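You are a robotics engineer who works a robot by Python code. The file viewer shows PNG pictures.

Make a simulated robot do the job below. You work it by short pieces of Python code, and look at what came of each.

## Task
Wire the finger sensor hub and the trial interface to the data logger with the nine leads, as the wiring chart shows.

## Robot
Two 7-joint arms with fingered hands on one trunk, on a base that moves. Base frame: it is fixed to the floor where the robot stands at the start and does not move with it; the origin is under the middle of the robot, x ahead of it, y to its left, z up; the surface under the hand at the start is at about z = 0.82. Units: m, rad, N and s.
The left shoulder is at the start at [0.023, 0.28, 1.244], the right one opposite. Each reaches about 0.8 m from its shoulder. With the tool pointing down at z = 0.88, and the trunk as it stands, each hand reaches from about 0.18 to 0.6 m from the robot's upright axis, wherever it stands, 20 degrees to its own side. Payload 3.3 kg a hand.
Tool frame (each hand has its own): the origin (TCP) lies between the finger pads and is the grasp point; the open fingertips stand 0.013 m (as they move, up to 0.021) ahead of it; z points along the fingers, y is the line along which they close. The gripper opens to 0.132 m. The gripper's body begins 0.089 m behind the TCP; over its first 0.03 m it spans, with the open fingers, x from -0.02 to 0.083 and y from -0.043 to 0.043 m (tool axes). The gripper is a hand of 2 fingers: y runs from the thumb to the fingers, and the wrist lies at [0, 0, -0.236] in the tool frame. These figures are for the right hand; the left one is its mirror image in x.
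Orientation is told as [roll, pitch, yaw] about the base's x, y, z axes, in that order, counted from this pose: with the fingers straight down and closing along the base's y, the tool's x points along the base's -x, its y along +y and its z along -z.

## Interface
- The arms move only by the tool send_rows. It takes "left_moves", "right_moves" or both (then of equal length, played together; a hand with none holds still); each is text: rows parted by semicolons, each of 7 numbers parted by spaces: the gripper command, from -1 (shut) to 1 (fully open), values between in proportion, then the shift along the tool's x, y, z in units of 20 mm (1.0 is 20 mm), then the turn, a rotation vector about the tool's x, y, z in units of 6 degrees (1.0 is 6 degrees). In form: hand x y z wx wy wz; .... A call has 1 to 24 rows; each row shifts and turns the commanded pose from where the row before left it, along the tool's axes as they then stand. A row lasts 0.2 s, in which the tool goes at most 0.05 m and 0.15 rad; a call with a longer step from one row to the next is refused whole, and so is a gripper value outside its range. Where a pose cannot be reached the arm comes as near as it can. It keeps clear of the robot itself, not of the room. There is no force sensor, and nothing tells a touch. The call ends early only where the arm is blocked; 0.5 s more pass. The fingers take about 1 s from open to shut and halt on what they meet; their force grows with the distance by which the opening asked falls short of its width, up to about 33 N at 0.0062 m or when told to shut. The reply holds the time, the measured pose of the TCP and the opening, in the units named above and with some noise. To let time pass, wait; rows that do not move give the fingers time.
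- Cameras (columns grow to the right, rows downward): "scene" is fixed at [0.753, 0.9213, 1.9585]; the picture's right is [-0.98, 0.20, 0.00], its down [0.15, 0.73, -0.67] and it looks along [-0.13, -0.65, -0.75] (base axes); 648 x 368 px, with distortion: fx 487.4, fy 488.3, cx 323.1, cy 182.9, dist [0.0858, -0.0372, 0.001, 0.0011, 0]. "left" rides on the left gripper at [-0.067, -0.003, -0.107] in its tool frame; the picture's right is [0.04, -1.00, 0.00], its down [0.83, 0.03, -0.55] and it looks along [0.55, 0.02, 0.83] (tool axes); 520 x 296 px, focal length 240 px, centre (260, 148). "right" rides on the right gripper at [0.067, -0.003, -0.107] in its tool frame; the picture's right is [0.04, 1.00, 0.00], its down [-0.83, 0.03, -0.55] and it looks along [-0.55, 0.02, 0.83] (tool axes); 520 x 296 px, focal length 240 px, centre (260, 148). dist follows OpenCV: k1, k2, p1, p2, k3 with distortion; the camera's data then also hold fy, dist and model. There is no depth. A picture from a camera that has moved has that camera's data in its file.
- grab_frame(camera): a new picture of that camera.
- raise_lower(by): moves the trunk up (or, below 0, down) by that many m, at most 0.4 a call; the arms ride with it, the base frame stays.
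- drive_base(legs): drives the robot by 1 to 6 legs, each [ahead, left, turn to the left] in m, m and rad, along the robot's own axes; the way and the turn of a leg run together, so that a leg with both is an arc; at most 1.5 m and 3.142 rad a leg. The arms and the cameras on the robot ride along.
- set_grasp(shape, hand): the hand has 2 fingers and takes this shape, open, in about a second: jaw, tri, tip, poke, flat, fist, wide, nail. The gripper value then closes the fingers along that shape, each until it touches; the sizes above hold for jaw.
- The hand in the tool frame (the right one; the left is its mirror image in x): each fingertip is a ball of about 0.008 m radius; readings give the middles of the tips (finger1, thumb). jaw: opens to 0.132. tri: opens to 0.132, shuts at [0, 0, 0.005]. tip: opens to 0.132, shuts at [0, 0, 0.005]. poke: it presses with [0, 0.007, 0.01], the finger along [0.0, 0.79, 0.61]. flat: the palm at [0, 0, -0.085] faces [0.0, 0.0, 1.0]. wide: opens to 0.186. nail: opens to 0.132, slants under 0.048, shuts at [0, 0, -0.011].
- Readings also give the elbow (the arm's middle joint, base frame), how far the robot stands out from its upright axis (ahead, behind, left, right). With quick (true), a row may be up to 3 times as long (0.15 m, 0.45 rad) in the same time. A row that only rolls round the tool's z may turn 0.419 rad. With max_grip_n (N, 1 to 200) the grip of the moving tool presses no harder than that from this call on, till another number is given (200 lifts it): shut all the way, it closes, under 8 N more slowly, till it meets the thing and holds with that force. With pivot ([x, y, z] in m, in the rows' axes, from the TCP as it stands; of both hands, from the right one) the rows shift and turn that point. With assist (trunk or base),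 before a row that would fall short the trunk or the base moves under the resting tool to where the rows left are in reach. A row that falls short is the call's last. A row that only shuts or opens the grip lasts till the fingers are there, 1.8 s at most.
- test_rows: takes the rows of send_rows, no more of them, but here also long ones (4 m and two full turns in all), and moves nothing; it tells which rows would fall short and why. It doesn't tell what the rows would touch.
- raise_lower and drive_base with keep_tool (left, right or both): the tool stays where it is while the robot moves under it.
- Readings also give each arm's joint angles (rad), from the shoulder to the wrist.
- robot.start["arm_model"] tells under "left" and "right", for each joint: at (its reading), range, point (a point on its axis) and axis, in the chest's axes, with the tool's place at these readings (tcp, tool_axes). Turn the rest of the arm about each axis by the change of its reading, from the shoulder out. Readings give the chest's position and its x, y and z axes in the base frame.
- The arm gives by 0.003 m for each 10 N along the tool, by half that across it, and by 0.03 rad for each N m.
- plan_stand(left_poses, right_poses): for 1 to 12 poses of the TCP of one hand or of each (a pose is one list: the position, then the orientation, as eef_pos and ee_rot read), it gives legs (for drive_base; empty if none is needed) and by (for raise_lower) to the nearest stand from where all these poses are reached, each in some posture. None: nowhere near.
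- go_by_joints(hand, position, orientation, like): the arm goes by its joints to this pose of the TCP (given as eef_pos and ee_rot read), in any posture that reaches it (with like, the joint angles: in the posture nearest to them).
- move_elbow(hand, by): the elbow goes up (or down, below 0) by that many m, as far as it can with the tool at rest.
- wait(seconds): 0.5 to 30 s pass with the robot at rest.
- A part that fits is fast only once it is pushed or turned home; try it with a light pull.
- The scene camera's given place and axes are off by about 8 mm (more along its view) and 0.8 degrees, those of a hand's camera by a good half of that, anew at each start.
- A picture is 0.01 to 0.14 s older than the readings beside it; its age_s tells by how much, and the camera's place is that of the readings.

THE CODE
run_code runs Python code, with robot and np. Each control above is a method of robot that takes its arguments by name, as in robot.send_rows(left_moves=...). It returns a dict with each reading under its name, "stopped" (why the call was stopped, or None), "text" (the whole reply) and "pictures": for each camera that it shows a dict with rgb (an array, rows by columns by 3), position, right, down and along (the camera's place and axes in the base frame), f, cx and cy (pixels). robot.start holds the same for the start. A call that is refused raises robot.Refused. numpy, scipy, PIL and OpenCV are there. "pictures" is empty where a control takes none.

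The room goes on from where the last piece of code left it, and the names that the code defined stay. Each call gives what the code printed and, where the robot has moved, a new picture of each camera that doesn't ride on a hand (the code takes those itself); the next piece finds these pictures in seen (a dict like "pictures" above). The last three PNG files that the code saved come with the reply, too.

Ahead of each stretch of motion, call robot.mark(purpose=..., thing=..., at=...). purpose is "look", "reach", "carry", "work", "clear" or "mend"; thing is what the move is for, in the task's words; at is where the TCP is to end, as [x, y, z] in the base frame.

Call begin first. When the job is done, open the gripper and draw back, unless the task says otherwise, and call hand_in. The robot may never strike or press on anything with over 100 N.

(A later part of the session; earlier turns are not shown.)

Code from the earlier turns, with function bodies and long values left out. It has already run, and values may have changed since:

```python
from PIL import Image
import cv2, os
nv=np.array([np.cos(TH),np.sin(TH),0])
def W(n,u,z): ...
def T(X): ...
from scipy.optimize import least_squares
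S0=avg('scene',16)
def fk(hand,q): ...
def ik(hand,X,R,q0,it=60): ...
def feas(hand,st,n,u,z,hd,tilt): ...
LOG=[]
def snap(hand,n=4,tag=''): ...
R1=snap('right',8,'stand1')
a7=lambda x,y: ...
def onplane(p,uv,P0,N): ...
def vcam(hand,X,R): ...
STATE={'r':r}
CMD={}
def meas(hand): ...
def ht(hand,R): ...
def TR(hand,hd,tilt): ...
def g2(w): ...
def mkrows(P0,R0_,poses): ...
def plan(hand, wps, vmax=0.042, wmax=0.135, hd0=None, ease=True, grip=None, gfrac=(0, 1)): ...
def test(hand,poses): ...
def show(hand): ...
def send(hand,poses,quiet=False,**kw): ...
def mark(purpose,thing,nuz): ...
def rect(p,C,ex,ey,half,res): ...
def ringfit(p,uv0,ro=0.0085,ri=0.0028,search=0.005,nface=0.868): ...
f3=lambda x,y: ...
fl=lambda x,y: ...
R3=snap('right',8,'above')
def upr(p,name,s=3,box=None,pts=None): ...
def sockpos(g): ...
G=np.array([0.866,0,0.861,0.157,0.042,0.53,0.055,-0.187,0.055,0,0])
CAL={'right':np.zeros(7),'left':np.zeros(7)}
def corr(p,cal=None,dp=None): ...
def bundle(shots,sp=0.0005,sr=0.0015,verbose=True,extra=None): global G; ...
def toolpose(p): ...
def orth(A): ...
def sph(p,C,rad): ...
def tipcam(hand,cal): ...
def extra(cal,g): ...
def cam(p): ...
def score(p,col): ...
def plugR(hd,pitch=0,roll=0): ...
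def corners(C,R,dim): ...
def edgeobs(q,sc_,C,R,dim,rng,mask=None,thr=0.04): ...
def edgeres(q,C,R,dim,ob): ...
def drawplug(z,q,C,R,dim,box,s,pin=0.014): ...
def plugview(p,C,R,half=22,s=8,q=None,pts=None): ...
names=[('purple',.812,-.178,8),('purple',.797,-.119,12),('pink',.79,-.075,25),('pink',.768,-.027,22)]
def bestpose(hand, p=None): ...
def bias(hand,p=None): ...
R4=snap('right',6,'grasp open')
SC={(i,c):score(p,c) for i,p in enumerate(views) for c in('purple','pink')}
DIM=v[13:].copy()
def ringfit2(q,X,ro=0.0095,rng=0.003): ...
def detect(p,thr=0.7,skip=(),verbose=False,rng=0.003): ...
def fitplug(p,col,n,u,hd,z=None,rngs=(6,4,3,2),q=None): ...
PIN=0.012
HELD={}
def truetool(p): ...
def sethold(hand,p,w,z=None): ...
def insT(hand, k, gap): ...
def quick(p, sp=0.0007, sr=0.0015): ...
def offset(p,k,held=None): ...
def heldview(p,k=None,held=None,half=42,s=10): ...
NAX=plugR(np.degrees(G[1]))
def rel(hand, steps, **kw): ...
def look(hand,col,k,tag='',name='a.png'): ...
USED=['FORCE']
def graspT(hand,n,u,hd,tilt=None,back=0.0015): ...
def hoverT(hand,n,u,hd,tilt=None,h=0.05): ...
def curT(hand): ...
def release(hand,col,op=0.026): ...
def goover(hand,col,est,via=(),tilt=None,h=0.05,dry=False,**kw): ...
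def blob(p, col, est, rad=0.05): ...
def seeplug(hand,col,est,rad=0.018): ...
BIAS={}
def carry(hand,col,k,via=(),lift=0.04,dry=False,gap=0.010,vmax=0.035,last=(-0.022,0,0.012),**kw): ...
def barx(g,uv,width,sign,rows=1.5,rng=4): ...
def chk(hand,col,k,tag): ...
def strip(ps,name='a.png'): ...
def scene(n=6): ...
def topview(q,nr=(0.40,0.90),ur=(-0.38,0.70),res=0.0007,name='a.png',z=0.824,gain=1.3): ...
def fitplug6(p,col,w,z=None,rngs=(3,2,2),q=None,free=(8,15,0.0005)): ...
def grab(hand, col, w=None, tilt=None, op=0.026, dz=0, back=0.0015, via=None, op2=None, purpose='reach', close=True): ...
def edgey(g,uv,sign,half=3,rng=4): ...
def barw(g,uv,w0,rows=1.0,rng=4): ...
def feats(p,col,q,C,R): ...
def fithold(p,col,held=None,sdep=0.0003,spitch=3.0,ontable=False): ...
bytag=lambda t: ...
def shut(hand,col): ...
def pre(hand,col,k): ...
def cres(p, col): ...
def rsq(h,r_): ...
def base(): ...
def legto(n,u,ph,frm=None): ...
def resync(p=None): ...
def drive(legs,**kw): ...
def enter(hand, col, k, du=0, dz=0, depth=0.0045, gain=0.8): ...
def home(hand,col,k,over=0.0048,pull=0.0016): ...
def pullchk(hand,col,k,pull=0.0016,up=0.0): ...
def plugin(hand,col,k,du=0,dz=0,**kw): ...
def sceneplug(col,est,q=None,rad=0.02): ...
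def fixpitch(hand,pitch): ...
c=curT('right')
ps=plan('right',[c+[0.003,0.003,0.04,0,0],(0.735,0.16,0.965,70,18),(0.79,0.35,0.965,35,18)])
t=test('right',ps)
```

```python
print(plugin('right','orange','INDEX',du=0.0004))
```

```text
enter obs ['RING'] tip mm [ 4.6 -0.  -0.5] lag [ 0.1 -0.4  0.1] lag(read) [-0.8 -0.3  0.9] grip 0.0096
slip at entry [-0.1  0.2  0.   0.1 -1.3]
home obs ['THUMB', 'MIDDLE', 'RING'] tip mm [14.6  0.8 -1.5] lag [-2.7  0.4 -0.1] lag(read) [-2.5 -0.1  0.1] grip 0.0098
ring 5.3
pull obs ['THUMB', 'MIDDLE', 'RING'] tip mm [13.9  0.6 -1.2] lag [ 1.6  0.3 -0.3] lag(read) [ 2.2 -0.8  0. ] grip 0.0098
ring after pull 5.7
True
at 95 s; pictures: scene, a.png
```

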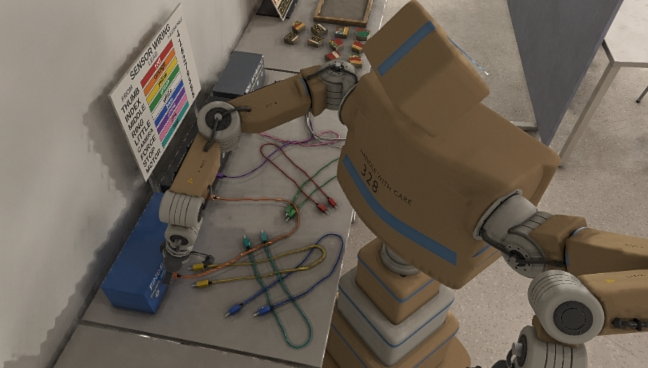

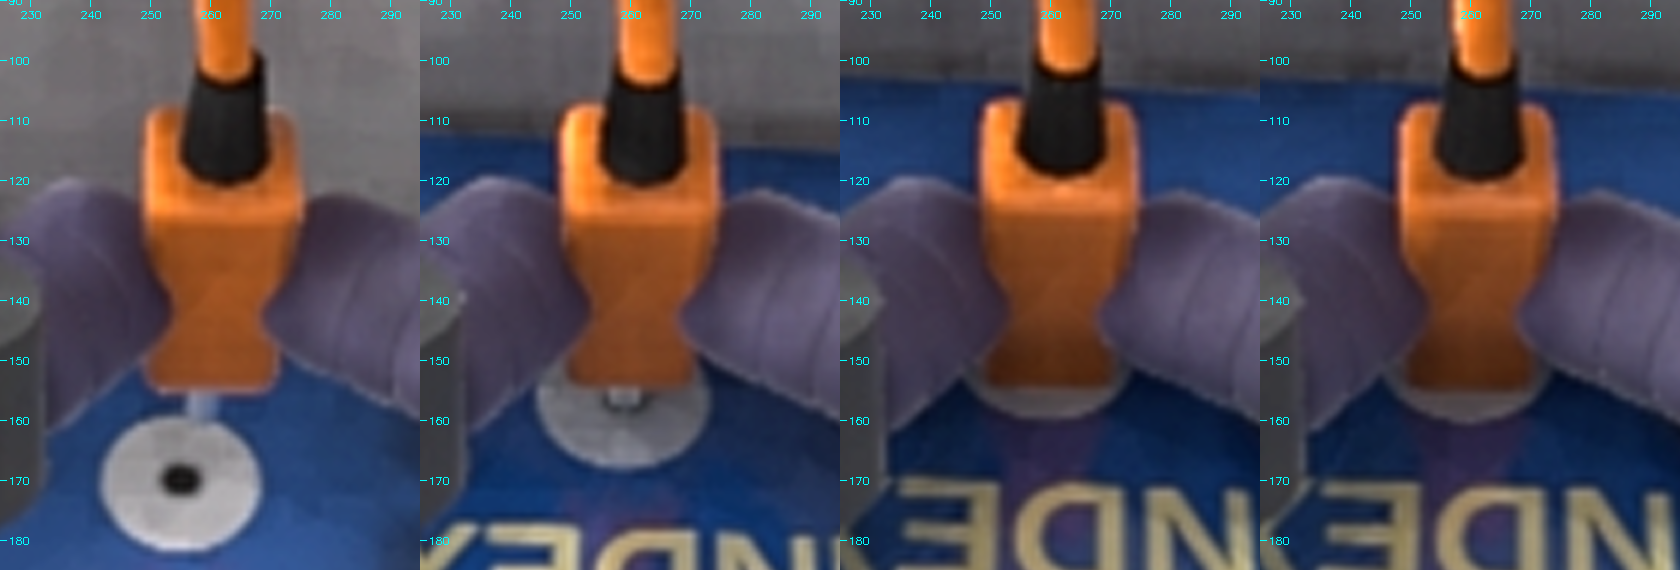

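```python
ey=sceneplug('yellow',(0.808,0.535,22),corr(S0))
up=release('right','orange')
w=goover('right','yellow',ey,via=[up],vmax=0.028,h=0.058)
```

```text
scene yellow [ 0.807  0.539 16.   ] [ 0.8075  0.5359 18.8988] 0.08
right t 97.5 pos [0.7903 0.532  0.8935] hd,tilt [19.1 18. ] meas-cmd mm [-0.3  1.3  0.3] deg [ 0.1 -0.   0.2] grip 0.0307 q [ 1.71  0.56 -2.    1.75 -1.24 -0.27  1.71] stopped None
plug [ 0.8072  0.5357 17.6549] n 60 rms 0.43 moved [-0.3 -0.3 -1.2] obs ['MIDDLE', 'LITTLE']
at 98 s; pictures: scene, a.png
```

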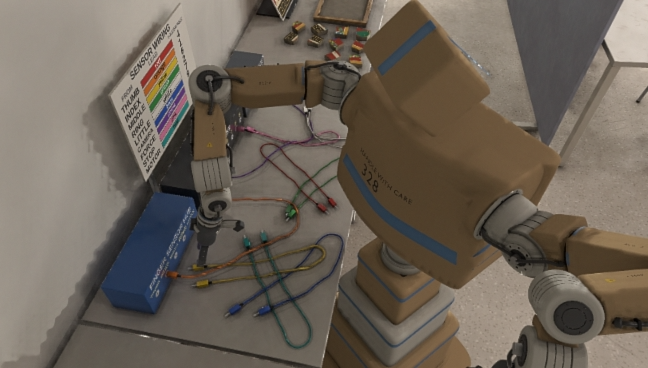

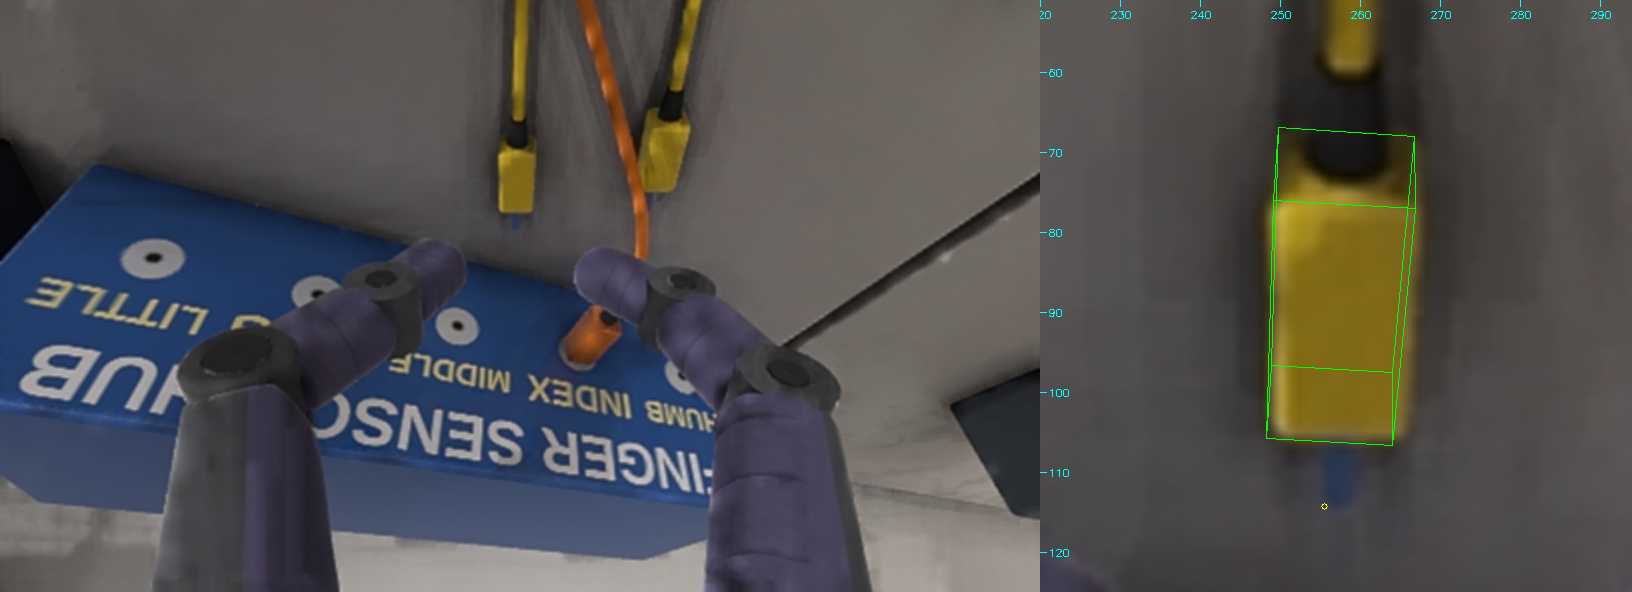

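```python
_shut0=shut
def shut(hand,col):
    ok=_shut0(hand,col); Ct,Rp=HELD[hand]; X,R=truetool(STATE['held']); fixpitch(hand,np.degrees(np.arcsin((R@Rp)[2,0]))); return ok
if grab('right','yellow',np.array([0.807,0.5363,20.0])):
    os.replace('a.png','b.png')
    carry('right','yellow','MIDDLE',lift=0.02,gap=0.012,last=None,vmax=0.02)
```

```text
bias [-0.7  1.9  0.1]
down: high by mm 0.9 [[0.0006, 0.0203, 0.0049], [0.0, -0.0217, 0.0034]]
held Ct [-1.1  0.6 10.6] yaw,pitch [-0.3  1. ] tool z 0.8357 obs ['MIDDLE'] grip 0.0072 [[-0.0006, 0.0116, 0.0047], [-0.0009, -0.0103, 0.0045]] {'boot': [263.0, 17.4, 14.4], 'back': [262.8, 15.0, 24.2], 'front': [260.5, 14.4, 21.0], 'yf': [154.8, 15.9], 'yb': [118.9, 26.6]} [-0.   -0.    0.   -0.03  0.  ]
right t 101.5 pos [0.8209 0.5326 0.8685] hd,tilt [ 0.7 17. ] meas-cmd mm [-2.2  3.3 -0.4] deg [-0.2 -0.   0.1] grip 0.0071 q [ 1.61  0.48 -1.98  1.46 -1.26 -0.22  1.83] stopped None
obs ['THUMB', 'MIDDLE', 'LITTLE'] res 0.05 slip [-0.1 -0.1 -0.   0.   1. ] tip mm [-13.    1.7   0.6] ang [0.2 1.1] bias [-1.8  3.5  0.1] dp [ 0.1  1.5  0.2 -0.2  0.1  1.6]
{'boot': [262.9, 24.0, 13.7], 'back': [262.6, 22.1, 24.7], 'front': [260.4, 18.8, 21.5], 'yf': [155.1, 20.5], 'yb': [118.6, 25.0]} [-0.05  0.05 -0.   -0.01  0.01] [[-0.0004, 0.0121, 0.0059], [-0.0009, -0.0103, 0.0045]]
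at 102 s; pictures: scene, b.png, a.png
```

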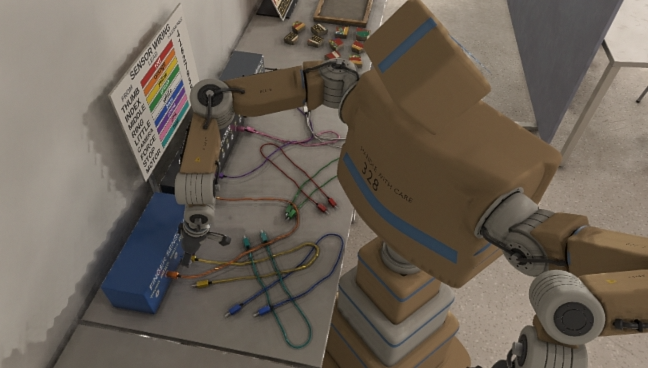

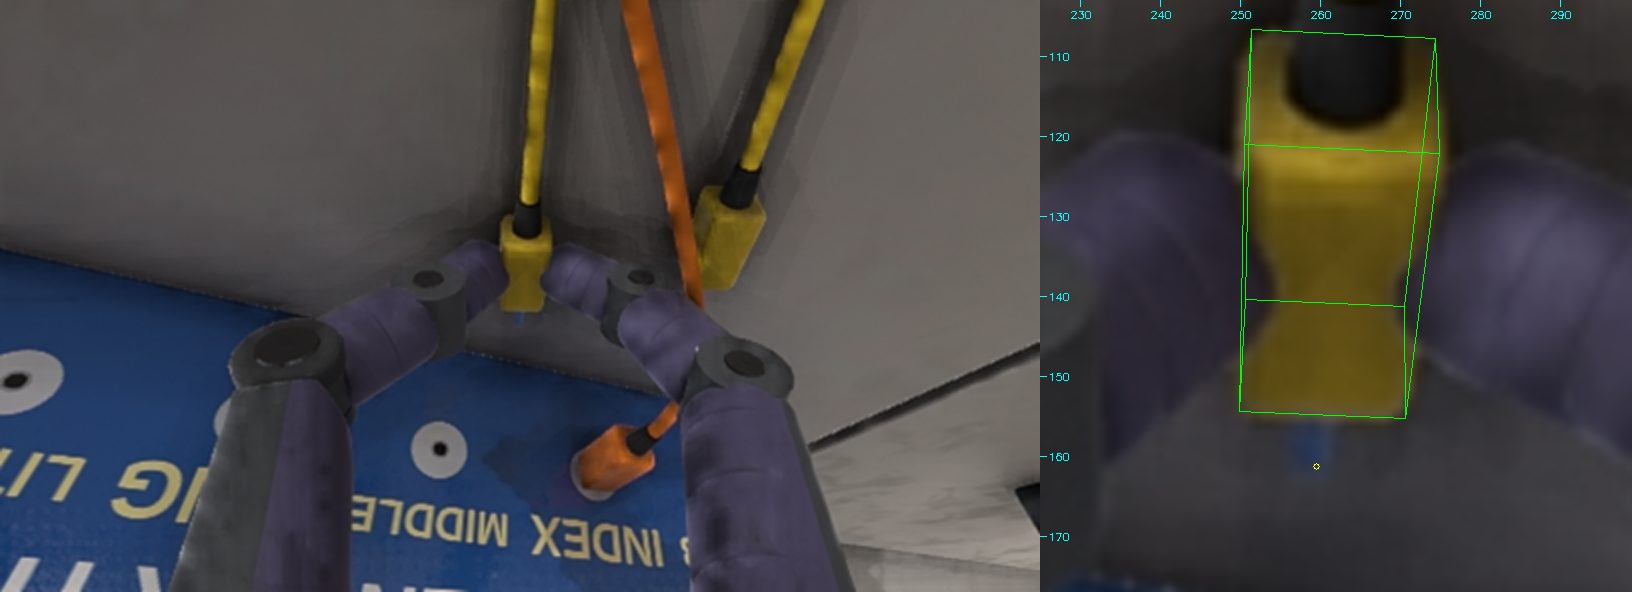

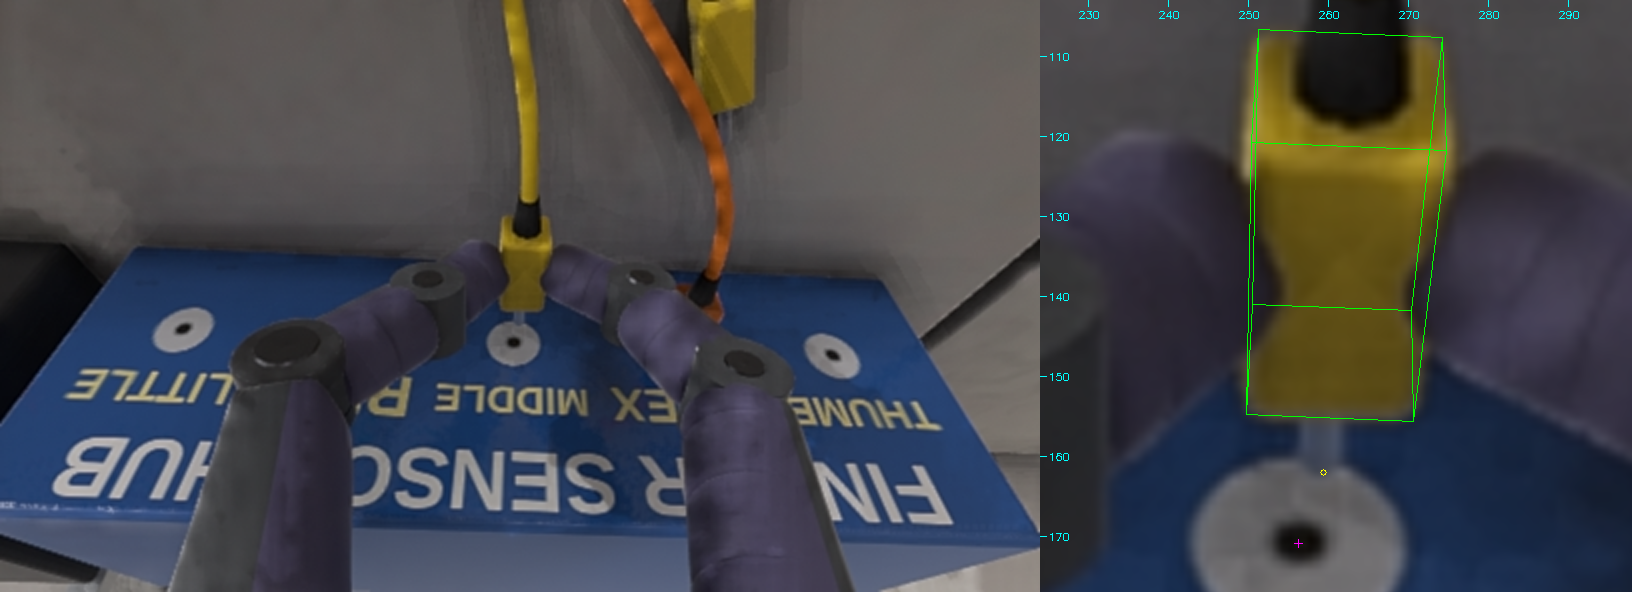

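```python
print(plugin('right','yellow','MIDDLE',du=0.0002))
bundle([p for p in LOG if not p['tag'].startswith(('home','pull','enter'))],sp=0.0007,sr=0.0015,extra=extra)
q=scene(8); topview(q,(0.45,0.9),(-0.3,0.3),0.0005,'b.png')
```

```text
enter obs ['THUMB', 'LITTLE'] tip mm [ 3.6 -0.2 -0.9] lag [-0.9 -0.4 -0.4] lag(read) [ 0.  -0.6 -0.6] grip 0.0069
slip at entry [ 0.4  0.1 -0.   1.1  0.8]
home obs ['THUMB', 'RING', 'LITTLE'] tip mm [13.3 -0.1 -1.4] lag [-4.  -0.3  0.1] lag(read) [-4.  -1.1  0.6] grip 0.0076
ring 5.4
pull obs ['THUMB', 'RING'] tip mm [12.7 -0.6 -1.1] lag [ 1.5 -0.8 -0.4] lag(read) [ 1.8 -1.3 -0.2] grip 0.0076
ring after pull 5.9
True
G [ 0.8649  0.0035  0.8605  0.1559  0.0422  0.5309  0.056  -0.1892  0.055   0.      0.    ] 
 sd [0.334  0.8979 0.4594 0.3216 0.0334 0.4219 0.1062 0.3605 0.0881 0.1859 0.1248]
calR [ 0.3831  1.7583 -1.6563 -5.5681  2.5982  1.2482  0.5983] [0.2866 0.3123 0.4874 0.962  0.718  0.6461 1.23  ]
calL [-0.  0. -0.  0. -0.  0.  0.] [3. 3. 3. 6. 6. 6. 2.]
rms 0.41265262446387474
pre 8 [ 0.5  0.5  0.2 -0.3  0.1 -1.3]
pre 1 [ 0.5 -0.2 -0.4 -0.4  0.2 -0.7]
over orange [-0.  -0.2 -0.4 -0.2  0.5 -0.2]
held orange [ 0.3 -0.4  0.3  0.1 -0.3 -0.5]
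pre INDEX [ 0.3  0.5 -0.   0.8 -0.3 -0.3]
over yellow [-0.4 -0.   0.3 -0.6  0.2  0.1]
held yellow [-0.1 -0.1 -0.2  0.   0.  -0. ]
pre MIDDLE [ 0.3  0.4  0.3 -0.1 -0.   1. ]
at 105 s; pictures: scene, a.png, b.png
```

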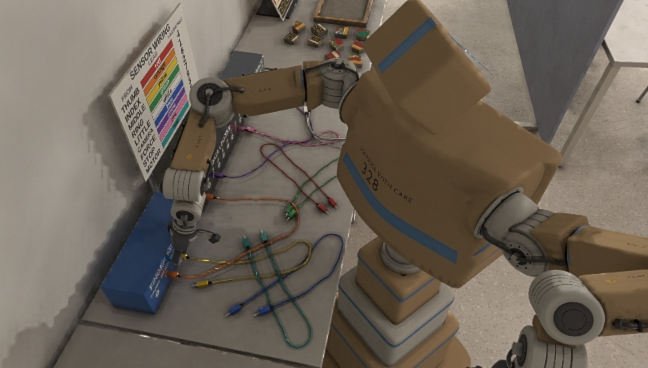

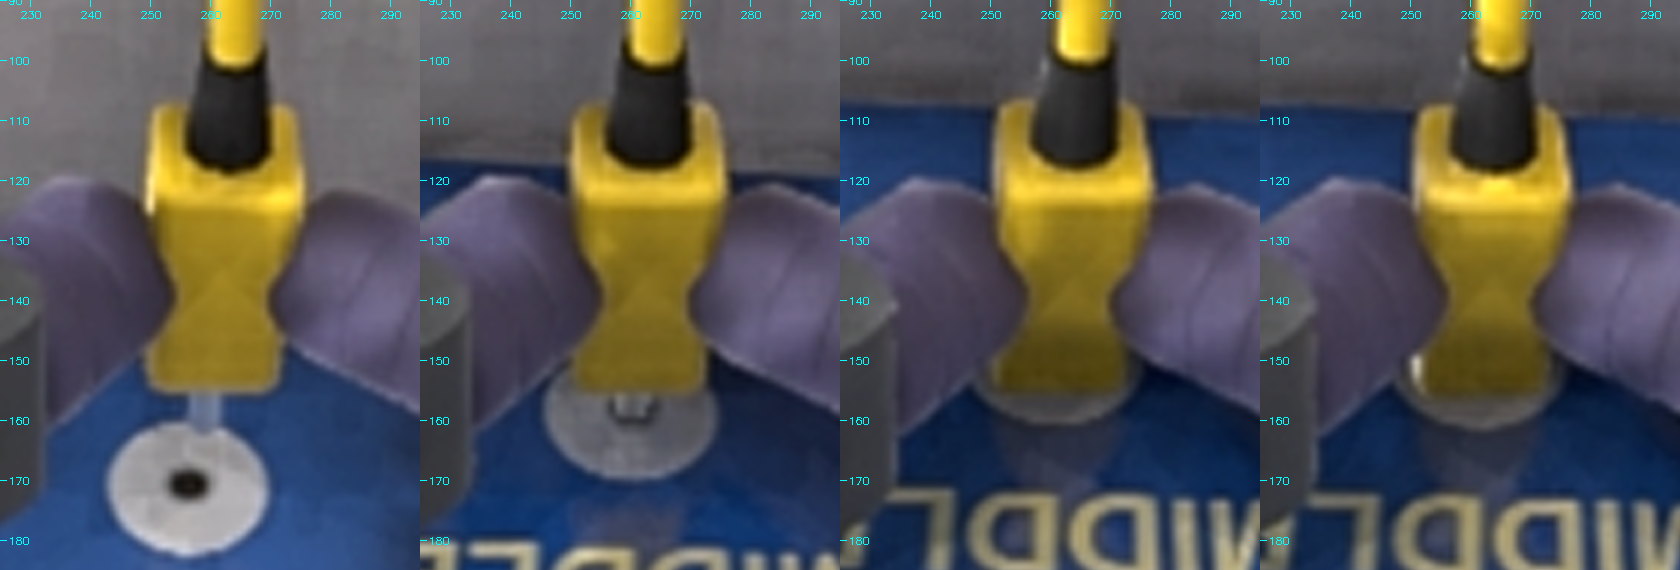

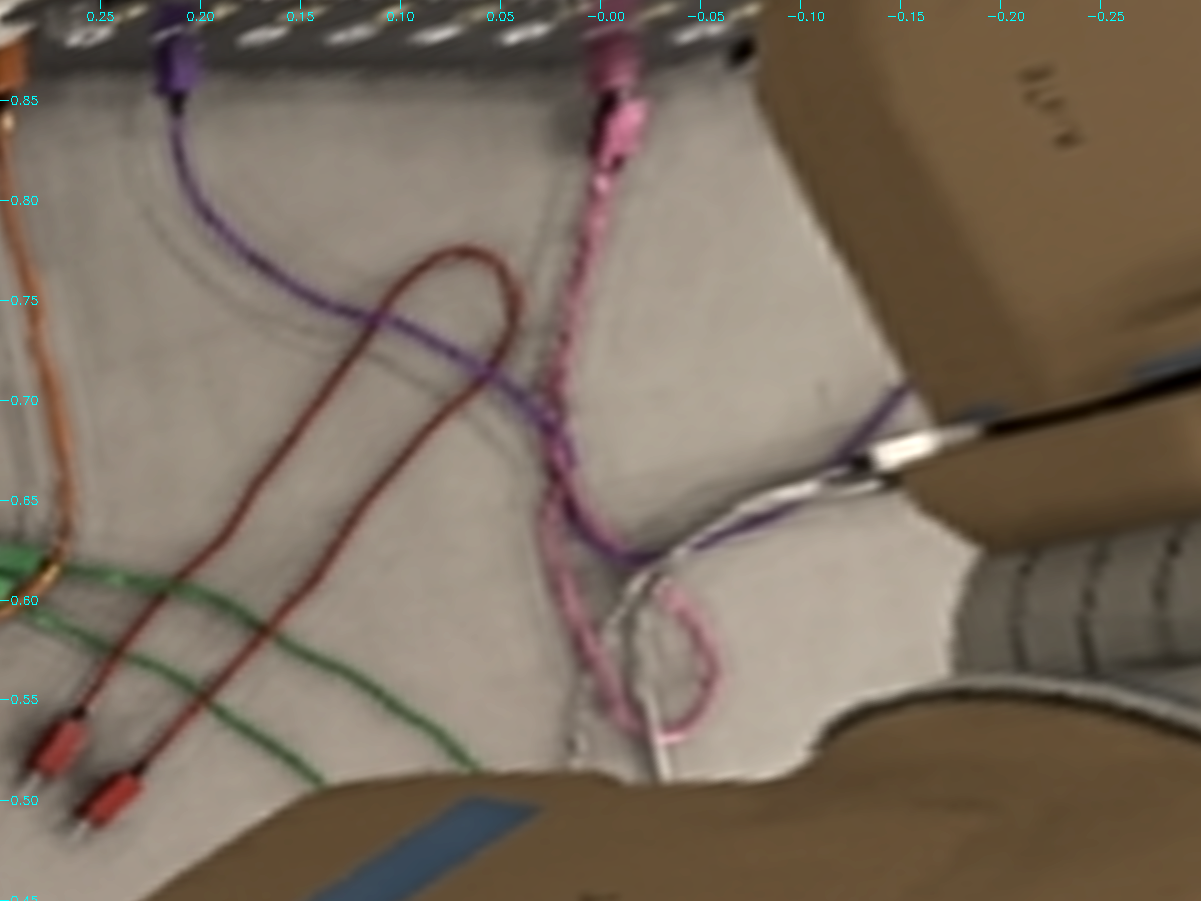

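```python
views=[R1,R3,R4]
v=np.r_[.8085,-.1788,10,.7954,-.1194,10.6,.7894,-.0757,26.5,.7685,-.0279,25,0.827]
for rng in (3,2.5,2):
    OB={(i,j):edgeobs(cam(p),SC[i,names[j][0]],W(v[3*j],v[3*j+1],v[12]),plugR(v[3*j+2]),DIM,rng) for i,p in enumerate(views) for j in range(4) if (i,j)!=(2,1)}
    s=least_squares(lambda v:np.concatenate([edgeres(cam(views[i]),W(v[3*j],v[3*j+1],v[12]),plugR(v[3*j+2]),DIM,ob) for (i,j),ob in OB.items()]),v,loss='soft_l1',f_scale=0.4,x_scale=np.r_[[.001,.001,1]*4,.001]); v=s.x
print('ZP',v[12],[(p['tag'],round(truetool(p)[0][2],4)) for p in LOG if p['tag'].startswith(('held','closed','grasp'))])
q=cam(R4); print(T(onplane(q,[(178/3,470/3),(640/3,523/3),(1010/3,567/3),(1250/3,596/3)],W(G[0]+0.001,0,0),nv))[:,2])
mark('work','yellow lead',insT('right','MIDDLE',-PIN))
rel('right',[(0.0022,0,0)]); p=snap('right',6,'eased'); print(cres(p,'yellow'),[cres(bytag(t),'yellow') for t in ('home MIDDLE','pull MIDDLE')])
```

```text
ZP 0.827470387718373 [('grasp open', np.float64(0.8348)), ('closed', np.float64(0.8355)), ('held purple', np.float64(0.8356)), ('held pink', np.float64(0.842)), ('held pink', np.float64(0.8351)), ('held orange', np.float64(0.8349)), ('held orange', np.float64(0.8354)), ('held yellow', np.float64(0.8351))]
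[0.8225 0.822  0.8221 0.8223]
right t 105.6 pos [0.8476 0.5303 0.8681] hd,tilt [ 0.5 16.2] meas-cmd mm [-1.9  2.3  0.1] deg [ 0.2 -0.   0. ] grip 0.0073 q [ 1.61  0.51 -1.98  1.35 -1.22 -0.18  1.71] stopped None
5.4 [5.4, 5.9]
at 106 s; pictures: scene
```

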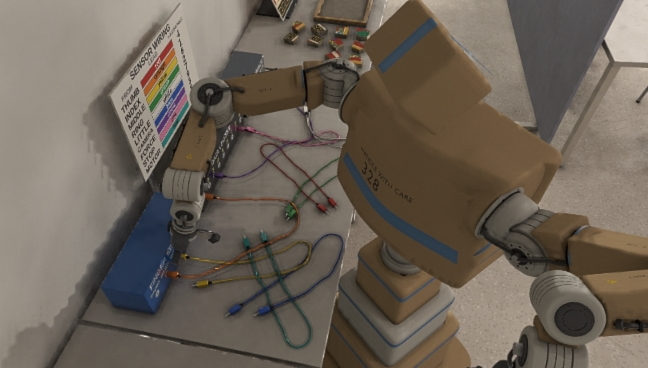

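```python
ZP=0.8278; ZG=0.8354
def release(hand,col,op=0.026,fwd=0.0015):
    c=curT(hand); up=c+[-0.008,0,0.028,0,0]
    mark('clear',col+' lead',up)
    X,R=CMD[hand]; send(hand,[(X+NAX[:,0]*fwd,R,op)],quiet=True)
    return up
ep=np.array([0.834,-0.010,-10])
up=release('right','yellow',fwd=0)
w=goover('right','pink',ep,via=[up+[-0.005,0,0.008,0,0],(0.79,0.27,0.925,-3,18),(0.795,0.03,0.915,-8,18)],h=0.066)
p,w=STATE['over']; topview(cam(p),(0.7,0.88),(-0.1,0.1),0.0002,'b.png',z=0.83)
```

```text
16 right hand would fall short: row 9, 10, 11, 12, 13, 14, 15, 16 (row 9: joint 3, 4, 5 at its end (1 is at the shoulder); short by 0.012 m and 0.0 rad; another posture of the arm reaches the last pose; with assist the robot looks for a place from which the rows are in reach)
right fingertips at the last pose, as now bent (base frame): [[0.764, -0.296, 0.896], [0.74, -0.333, 0.896]]
Traceback (most recent call last):
  File "code74", line 10, in <module>
    w=goover('right','pink',ep,via=[up+[-0.005,0,0.008,0,0],(0.79,0.27,0.925,-3,18),(0.795,0.03,0.915,-8,18)],h=0.066)
  File "code32", line 22, in goover
    assert t.startswith('every')
           ~~~~~~~~~~~~^^^^^^^^^
AssertionError
at 107 s; pictures: scene
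```

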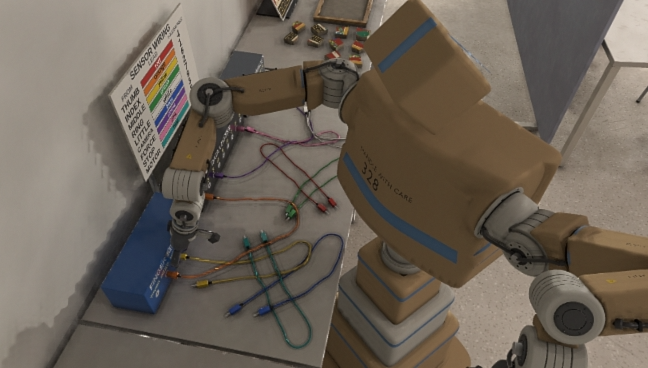

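```python
for via in ([up,(0.825,0.27,0.897,-3,4),(0.815,0.06,0.897,-8,10)],[up,(0.825,0.30,0.897,10,0),(0.82,0.10,0.897,0,4)]):
    goover('right','pink',ep,via=via,h=0.06,dry=True)
for st in [(0.2713,0.382,49,0),(0.275,0.33,36,0)]:
    print([ (k,round(feas('right',st,*e)[0],2)) for k,e in {'pnk':(.834,-.01,.835,-10,18),'STOP':(.853,-.216,.868,0,18),'wht':(.67,-.15,.835,-80,18),'whth':(.67,-.14,.89,-80,18),'7':(.823,.072,.868,0,18),'LITTLE':(.853,.42,.868,0,18),'mid':(.76,.2,.91,0,18)}.items()])
```

```text
15 every row is in reach
right fingertips at the last pose, as now bent (base frame): [[0.765, -0.297, 0.891], [0.741, -0.334, 0.891]]
15 every row is in reach
right fingertips at the last pose, as now bent (base frame): [[0.765, -0.297, 0.89], [0.741, -0.334, 0.89]]
[('pnk', np.float64(0.58)), ('STOP', np.float64(0.22)), ('wht', np.float64(0.22)), ('whth', np.float64(0.35)), ('7', np.float64(0.42)), ('LITTLE', np.float64(0.29)), ('mid', np.float64(-0.03))]
[('pnk', np.float64(0.65)), ('STOP', np.float64(0.74)), ('wht', np.float64(0.46)), ('whth', np.float64(0.31)), ('7', np.float64(0.4)), ('LITTLE', np.float64(0.31)), ('mid', np.float64(0.16))]
at 107 s; pictures: scene
```

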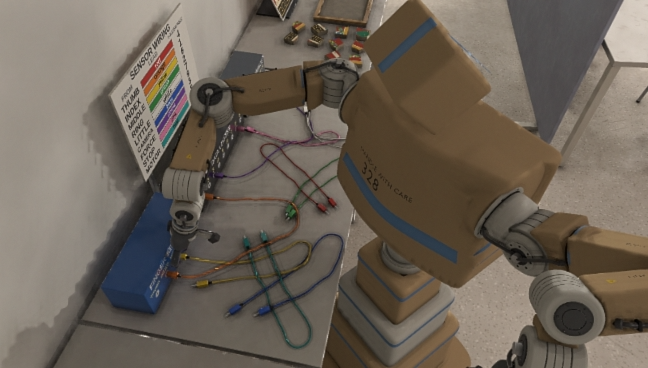

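```python
mark('clear','yellow lead',(0.80,0.50,0.915))
send('right',plan('right',[up,(0.795,0.49,0.915,5,16)]),quiet=True)
mark('reach','pink lead',graspT('right',*ep))
drive([legto(0.275,0.33,36)]); show('right')
w=goover('right','pink',ep,via=[(0.805,0.08,0.905,-8,16)],h=0.06)
p,w=STATE['over']; topview(cam(p),(0.7,0.88),(-0.1,0.1),0.0002,'b.png',z=0.83)
```

```text
base [ 0.2745  0.3317 36.3802] stopped None chest z 1.2423
right t 109.6 pos [0.8091 0.322  0.9149] hd,tilt [-7.7 15.7] meas-cmd mm [0. 0. 0.] deg [0. 0. 0.] grip 0.0264 q [ 1.83  0.61 -2.08  1.84 -1.27 -0.16  1.97] stopped None
right t 112.5 pos [ 0.8153 -0.0044  0.897 ] hd,tilt [-10.1  17.9] meas-cmd mm [-0.9  1.9  1.6] deg [ 0.3  0.1 -0.1] grip 0.029 q [ 1.76  1.83 -1.93  2.05 -1.24 -0.39  0.99] stopped None
plug [  0.8332  -0.0071 -12.3046] n 56 rms 0.67 moved [-0.8  2.9 -2.3] obs ['5', '6', '7', '9', 'STOP']
at 113 s; pictures: scene, a.png, b.png
```

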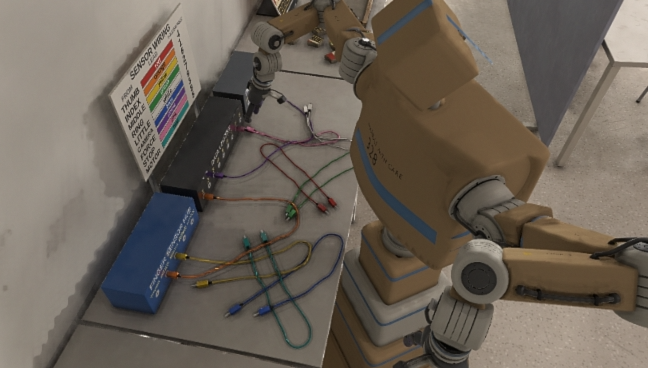

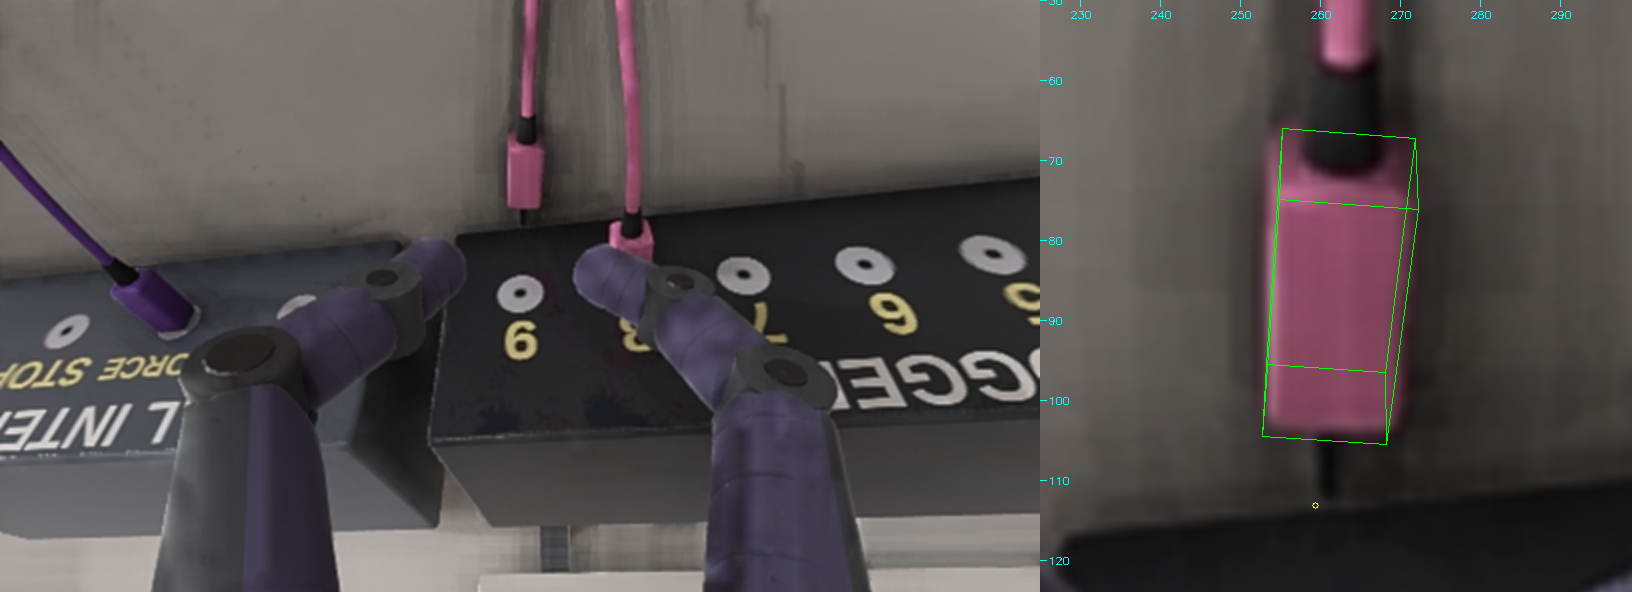

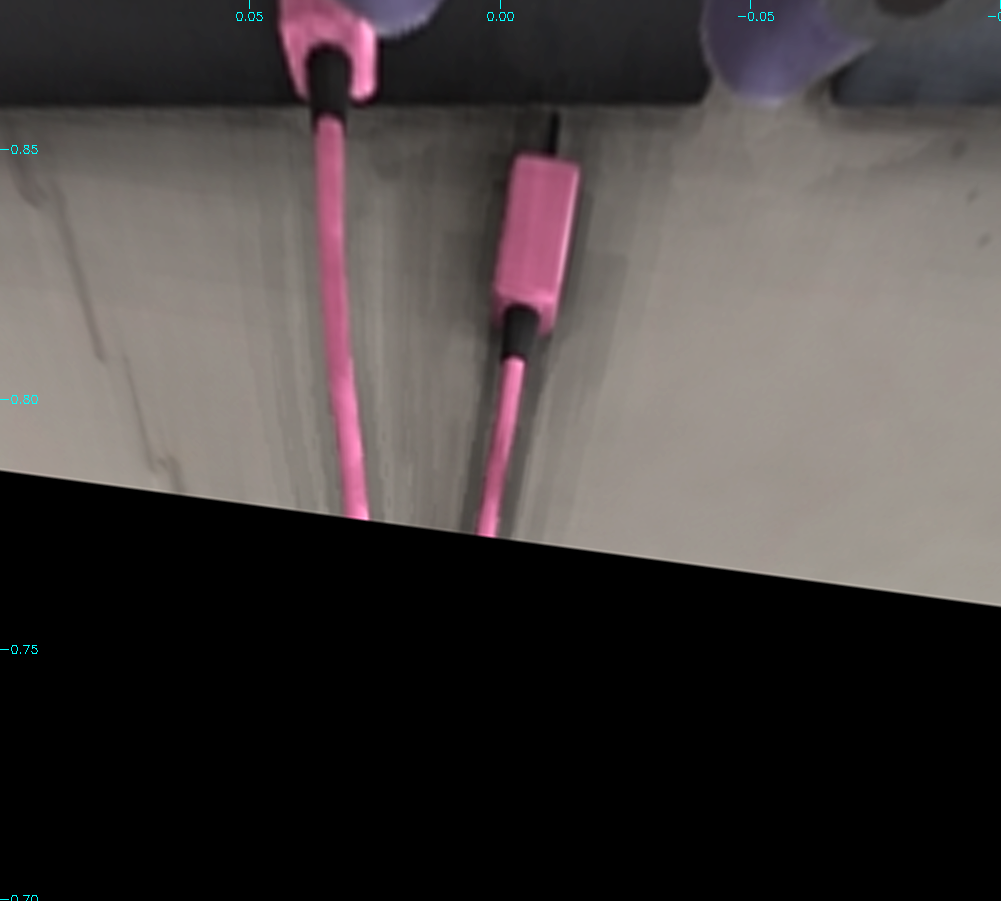

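```python
w2=np.array([0.8328,-0.0072,-2.0]); w2[1]+=0.006*np.sin(np.radians(8))
grab('right','pink',w2,tilt=24,op=0.025,back=0.0058,via=[(-0.024,-0.001,0.03),(-0.016,0,0.004)],close=False)
```

```text
bias [0.3 1.  1.6]
down: high by mm 0.1 [[0.0001, 0.0209, 0.005], [-0.0001, -0.0208, 0.0048]]
NOT CLOSED
at 115 s; pictures: scene, a.png
```

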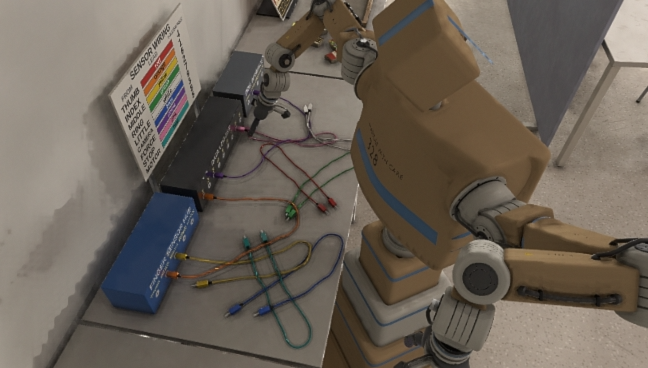

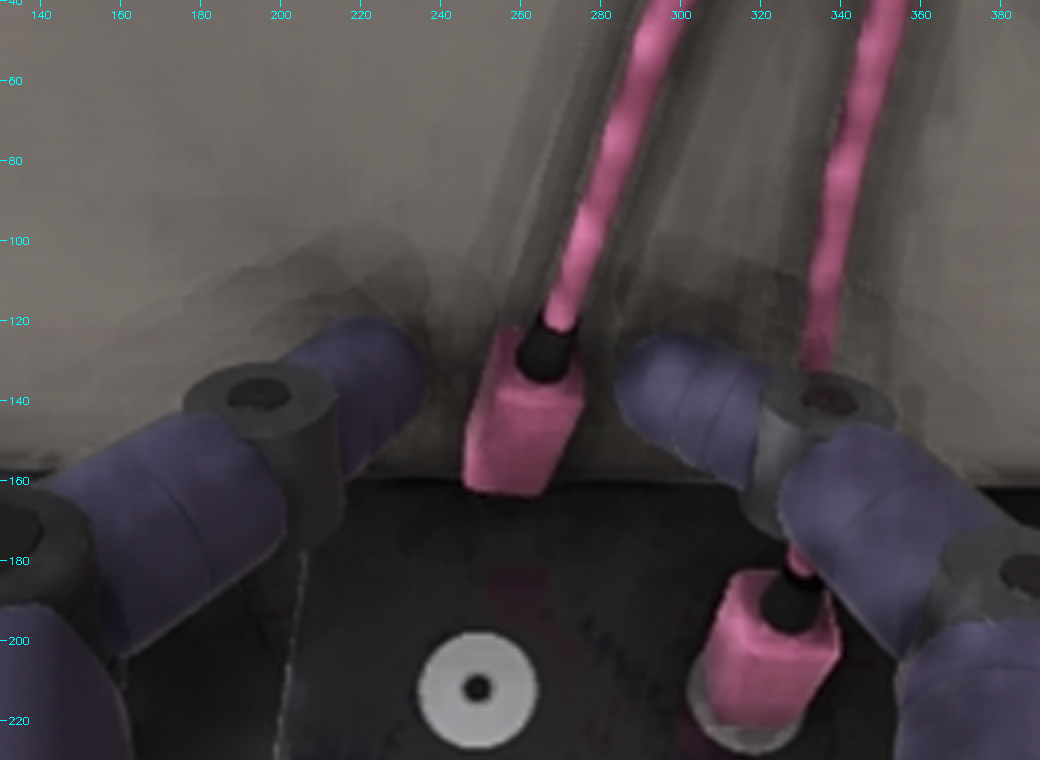

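```python
p=bytag('down'); detect(p,skip=USED); quick(p); w3,_,_=fitplug(p,'pink',.8328,-.0072,-10,rngs=(5,3,2)); X,R=truetool(p); ball=T(X+R@[0,0,0.005]); print(w3,ball,list(p['obs']))
adv=float(np.clip(w3[0]-ball[0]-0.0045,0,0.003)); print(adv)
X,R=CMD['right']; send('right',[(X+nv*adv,R,0.020)],quiet=True)
def shut(hand,col,ct=(0.0004,0,0.009)):
    w,b=STATE['g']; X,R=CMD[hand]; r=send(hand,[(X,R,0.0)],quiet=True)
    p=snap(hand,5,'held '+col); detect(p,skip=USED); quick(p)
    if len(p['obs'])<2:
        Xc,_=toolpose(p); p['dp']=np.r_[(meas(hand)[0]-Xc)/2,0,0,0]
    X,R=truetool(p); w0=T(X+R@np.array(ct)); hd=ht(hand,R)[0]
    # lengthwise place from the plug's known spot, sideways from the fingers
    a=np.array([np.cos(np.radians(hd)),np.sin(np.radians(hd))]); c0=w0[:2]+a*np.clip((np.array(w[:2])-w0[:2])@a,-0.004,0.008)
    sethold(hand,p,[c0[0],c0[1],hd])
    for i in range(2): HELD[hand],v_=fithold(p,col,ontable=True)
    Ct,Rp=HELD[hand]; a=(R@Rp)[:,0]; pitch=np.degrees(np.arcsin(a[2])); fixpitch(hand,pitch)
    print('held Ct',(Ct*1e3).round(1),'yaw',np.degrees(np.arcsin(Rp[1,0])).round(1),'pitch',pitch.round(1),'tool z',X[2].round(4),'obs',list(p['obs']),'grip',r[hand+'_grip_width'],r[hand+'_fingertips'],STATE['feat'],STATE['fres'])
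    Image.fromarray(np.hstack([cv2.resize(p['rgb'],None,fx=2,fy=2,interpolation=cv2.INTER_CUBIC),heldview(p,None,None,37,8)])).save('a.png')
    STATE['held']=p; return True
shut('right','pink')
```

```text
[  0.8394  -0.0075 -15.5401] [ 0.8242 -0.007   0.8307] ['6', '9']
0.003
held Ct [-10.7  -0.   13.6] yaw 2.1 pitch -2.1 tool z 0.8359 obs ['6', '9', 'CAMERA'] grip 0.0093 [[0.0006, 0.0142, 0.0053], [0.0, -0.0077, 0.0032]] {'boot': [257.7, 1.5, 14.0], 'back': [261.7, 1.4, 22.2], 'front': [259.4, 7.6, 21.2], 'yf': [162.2, 6.8], 'yb': [136.4, 3.9]} [ 0.87 -1.05  0.05  0.01 -0.02]
at 117 s; pictures: scene, a.png
```

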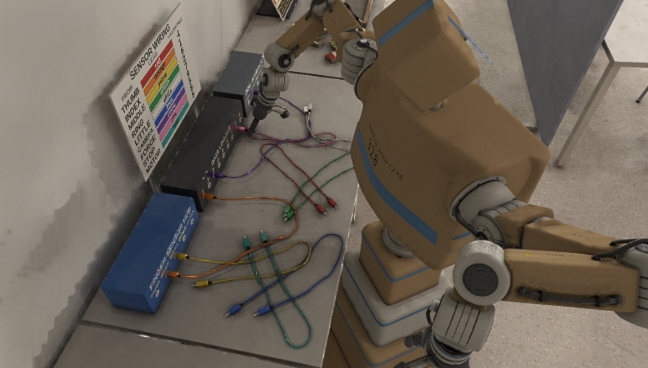

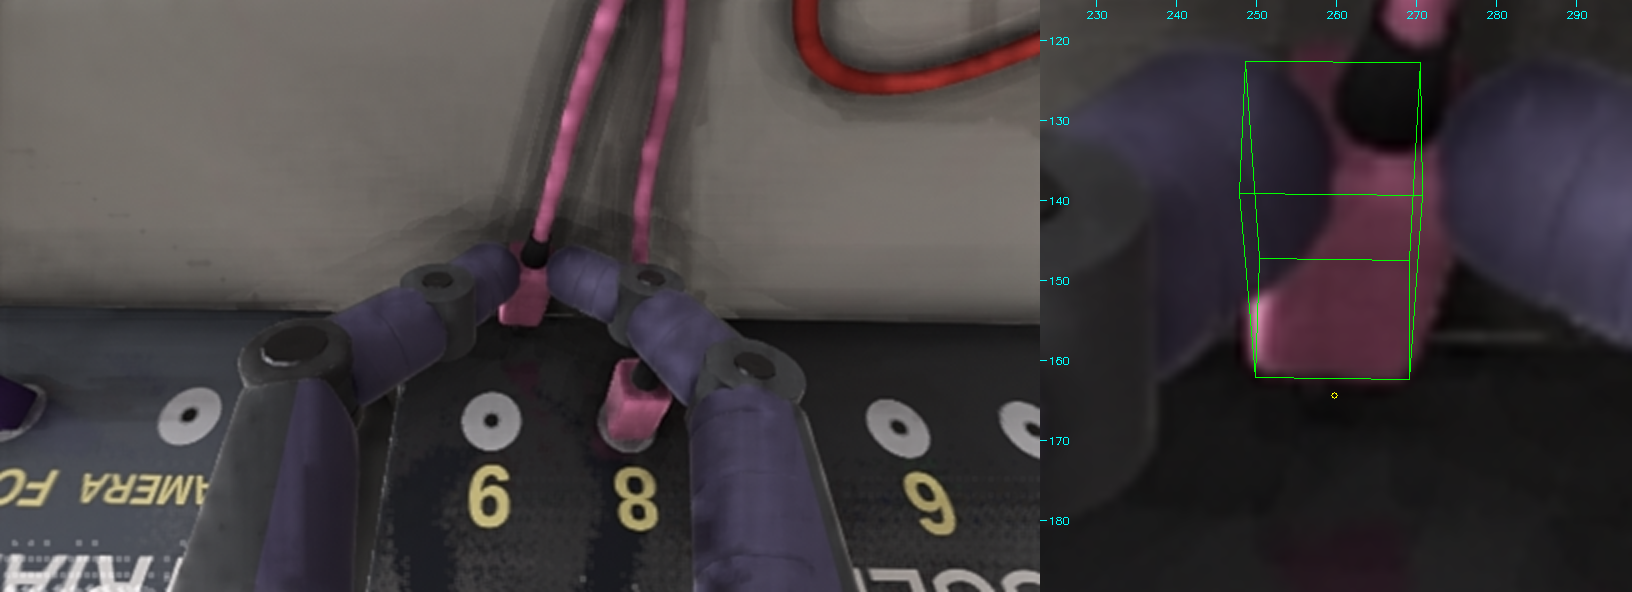

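```python
c=curT('right'); tg=c+[-0.016,-0.042,0.0012,-12,0]
mark('mend','pink lead',tg)
ps=plan('right',[c+[-0.007,-0.012,0.0012,-2,0],tg],vmax=0.014); X,R,_=ps[-1]
send('right',ps+[(X,R,0.028)])
p=snap('right',5,'over pink'); detect(p,skip=USED); quick(p); X,R=truetool(p); ball=T(X+R@[0,0,0.005])
e=blob(p,'pink',np.array([ball[0]+0.01,ball[1]-0.003,-25]),0.012); w,n_,rms=fitplug(p,'pink',*e,rngs=(4,3,2,2)); print(e,w,rms,ball); STATE['over']=(p,w)
Image.fromarray(np.hstack([cv2.resize(p['rgb'],None,fx=2,fy=2,interpolation=cv2.INTER_CUBIC),plugview(p,W(w[0],w[1],ZP),plugR(w[2]),37,8)])).save('a.png')
```

```text
right t 119.2 pos [ 0.8106 -0.0478  0.8357] hd,tilt [-13.8  24.1] meas-cmd mm [-0.9  0.7  0.9] deg [ 0.1 -0.2  0.1] grip 0.0317 q [ 1.6   1.9  -2.18  1.98 -0.71 -0.54  0.78] stopped None
(np.float64(0.8266971258936041), np.float64(-0.0526545741464111), np.float64(-25.0)) [  0.8252  -0.0514 -29.2455] 0.42016418223903046 [ 0.8147 -0.0497  0.8304]
at 119 s; pictures: scene, a.png
```

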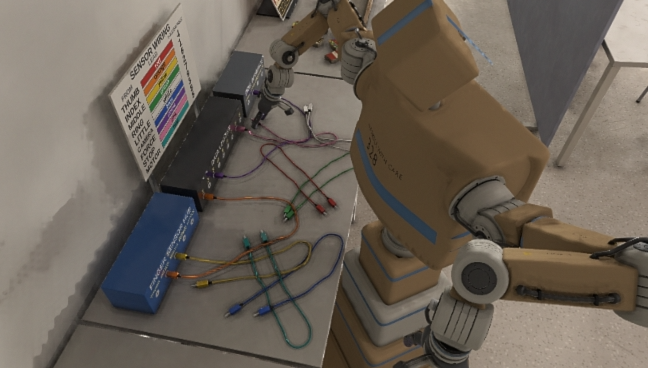

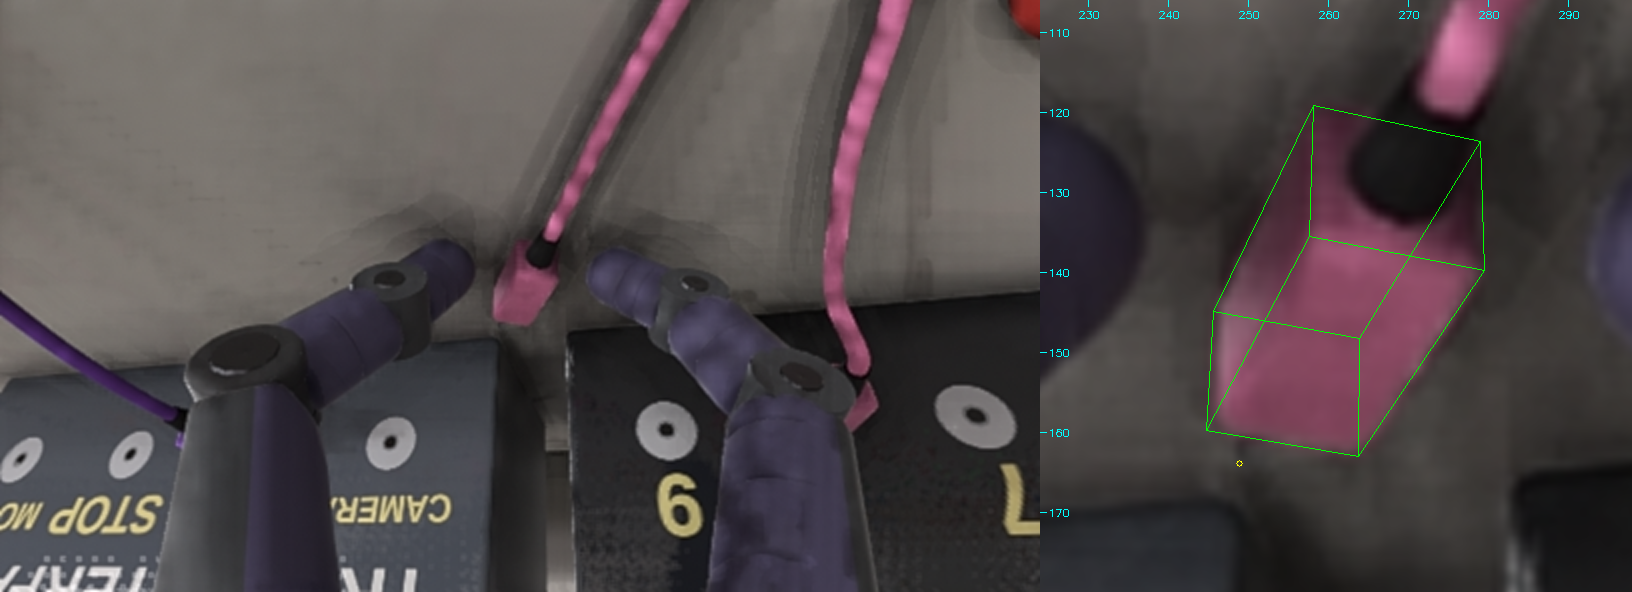

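```python
p,w=STATE['over']; Xt,Rt=truetool(p); b=T(Xt-CMD['right'][0]); g=graspT('right',*w); g[:3]-=b; print(b)
ps=plan('right',[g+[0,0,0.0003,0,0]],grip=0.026,vmax=0.006)
mark('mend','pink lead',g); send('right',ps,quiet=True); BIAS['right']=b; STATE['g']=(w,b)
shut('right','pink')
```

```text
[ 0.0012 -0.0006  0.0002]
held Ct [-1.5  1.1  8.5] yaw -0.7 pitch 1.3 tool z 0.8354 obs ['CAMERA', 'MOTOR'] grip 0.0097 [[0.0004, 0.0117, 0.0039], [0.0, -0.01, 0.0044]] {'boot': [264.1, 10.5, 14.0], 'back': [263.5, 7.0, 25.0], 'front': [261.1, 7.5, 21.5], 'yf': [157.5, 7.6], 'yb': [122.0, 24.9]} [-0.19  0.21 -0.02 -0.    0.  ]
at 122 s; pictures: scene, a.png
```

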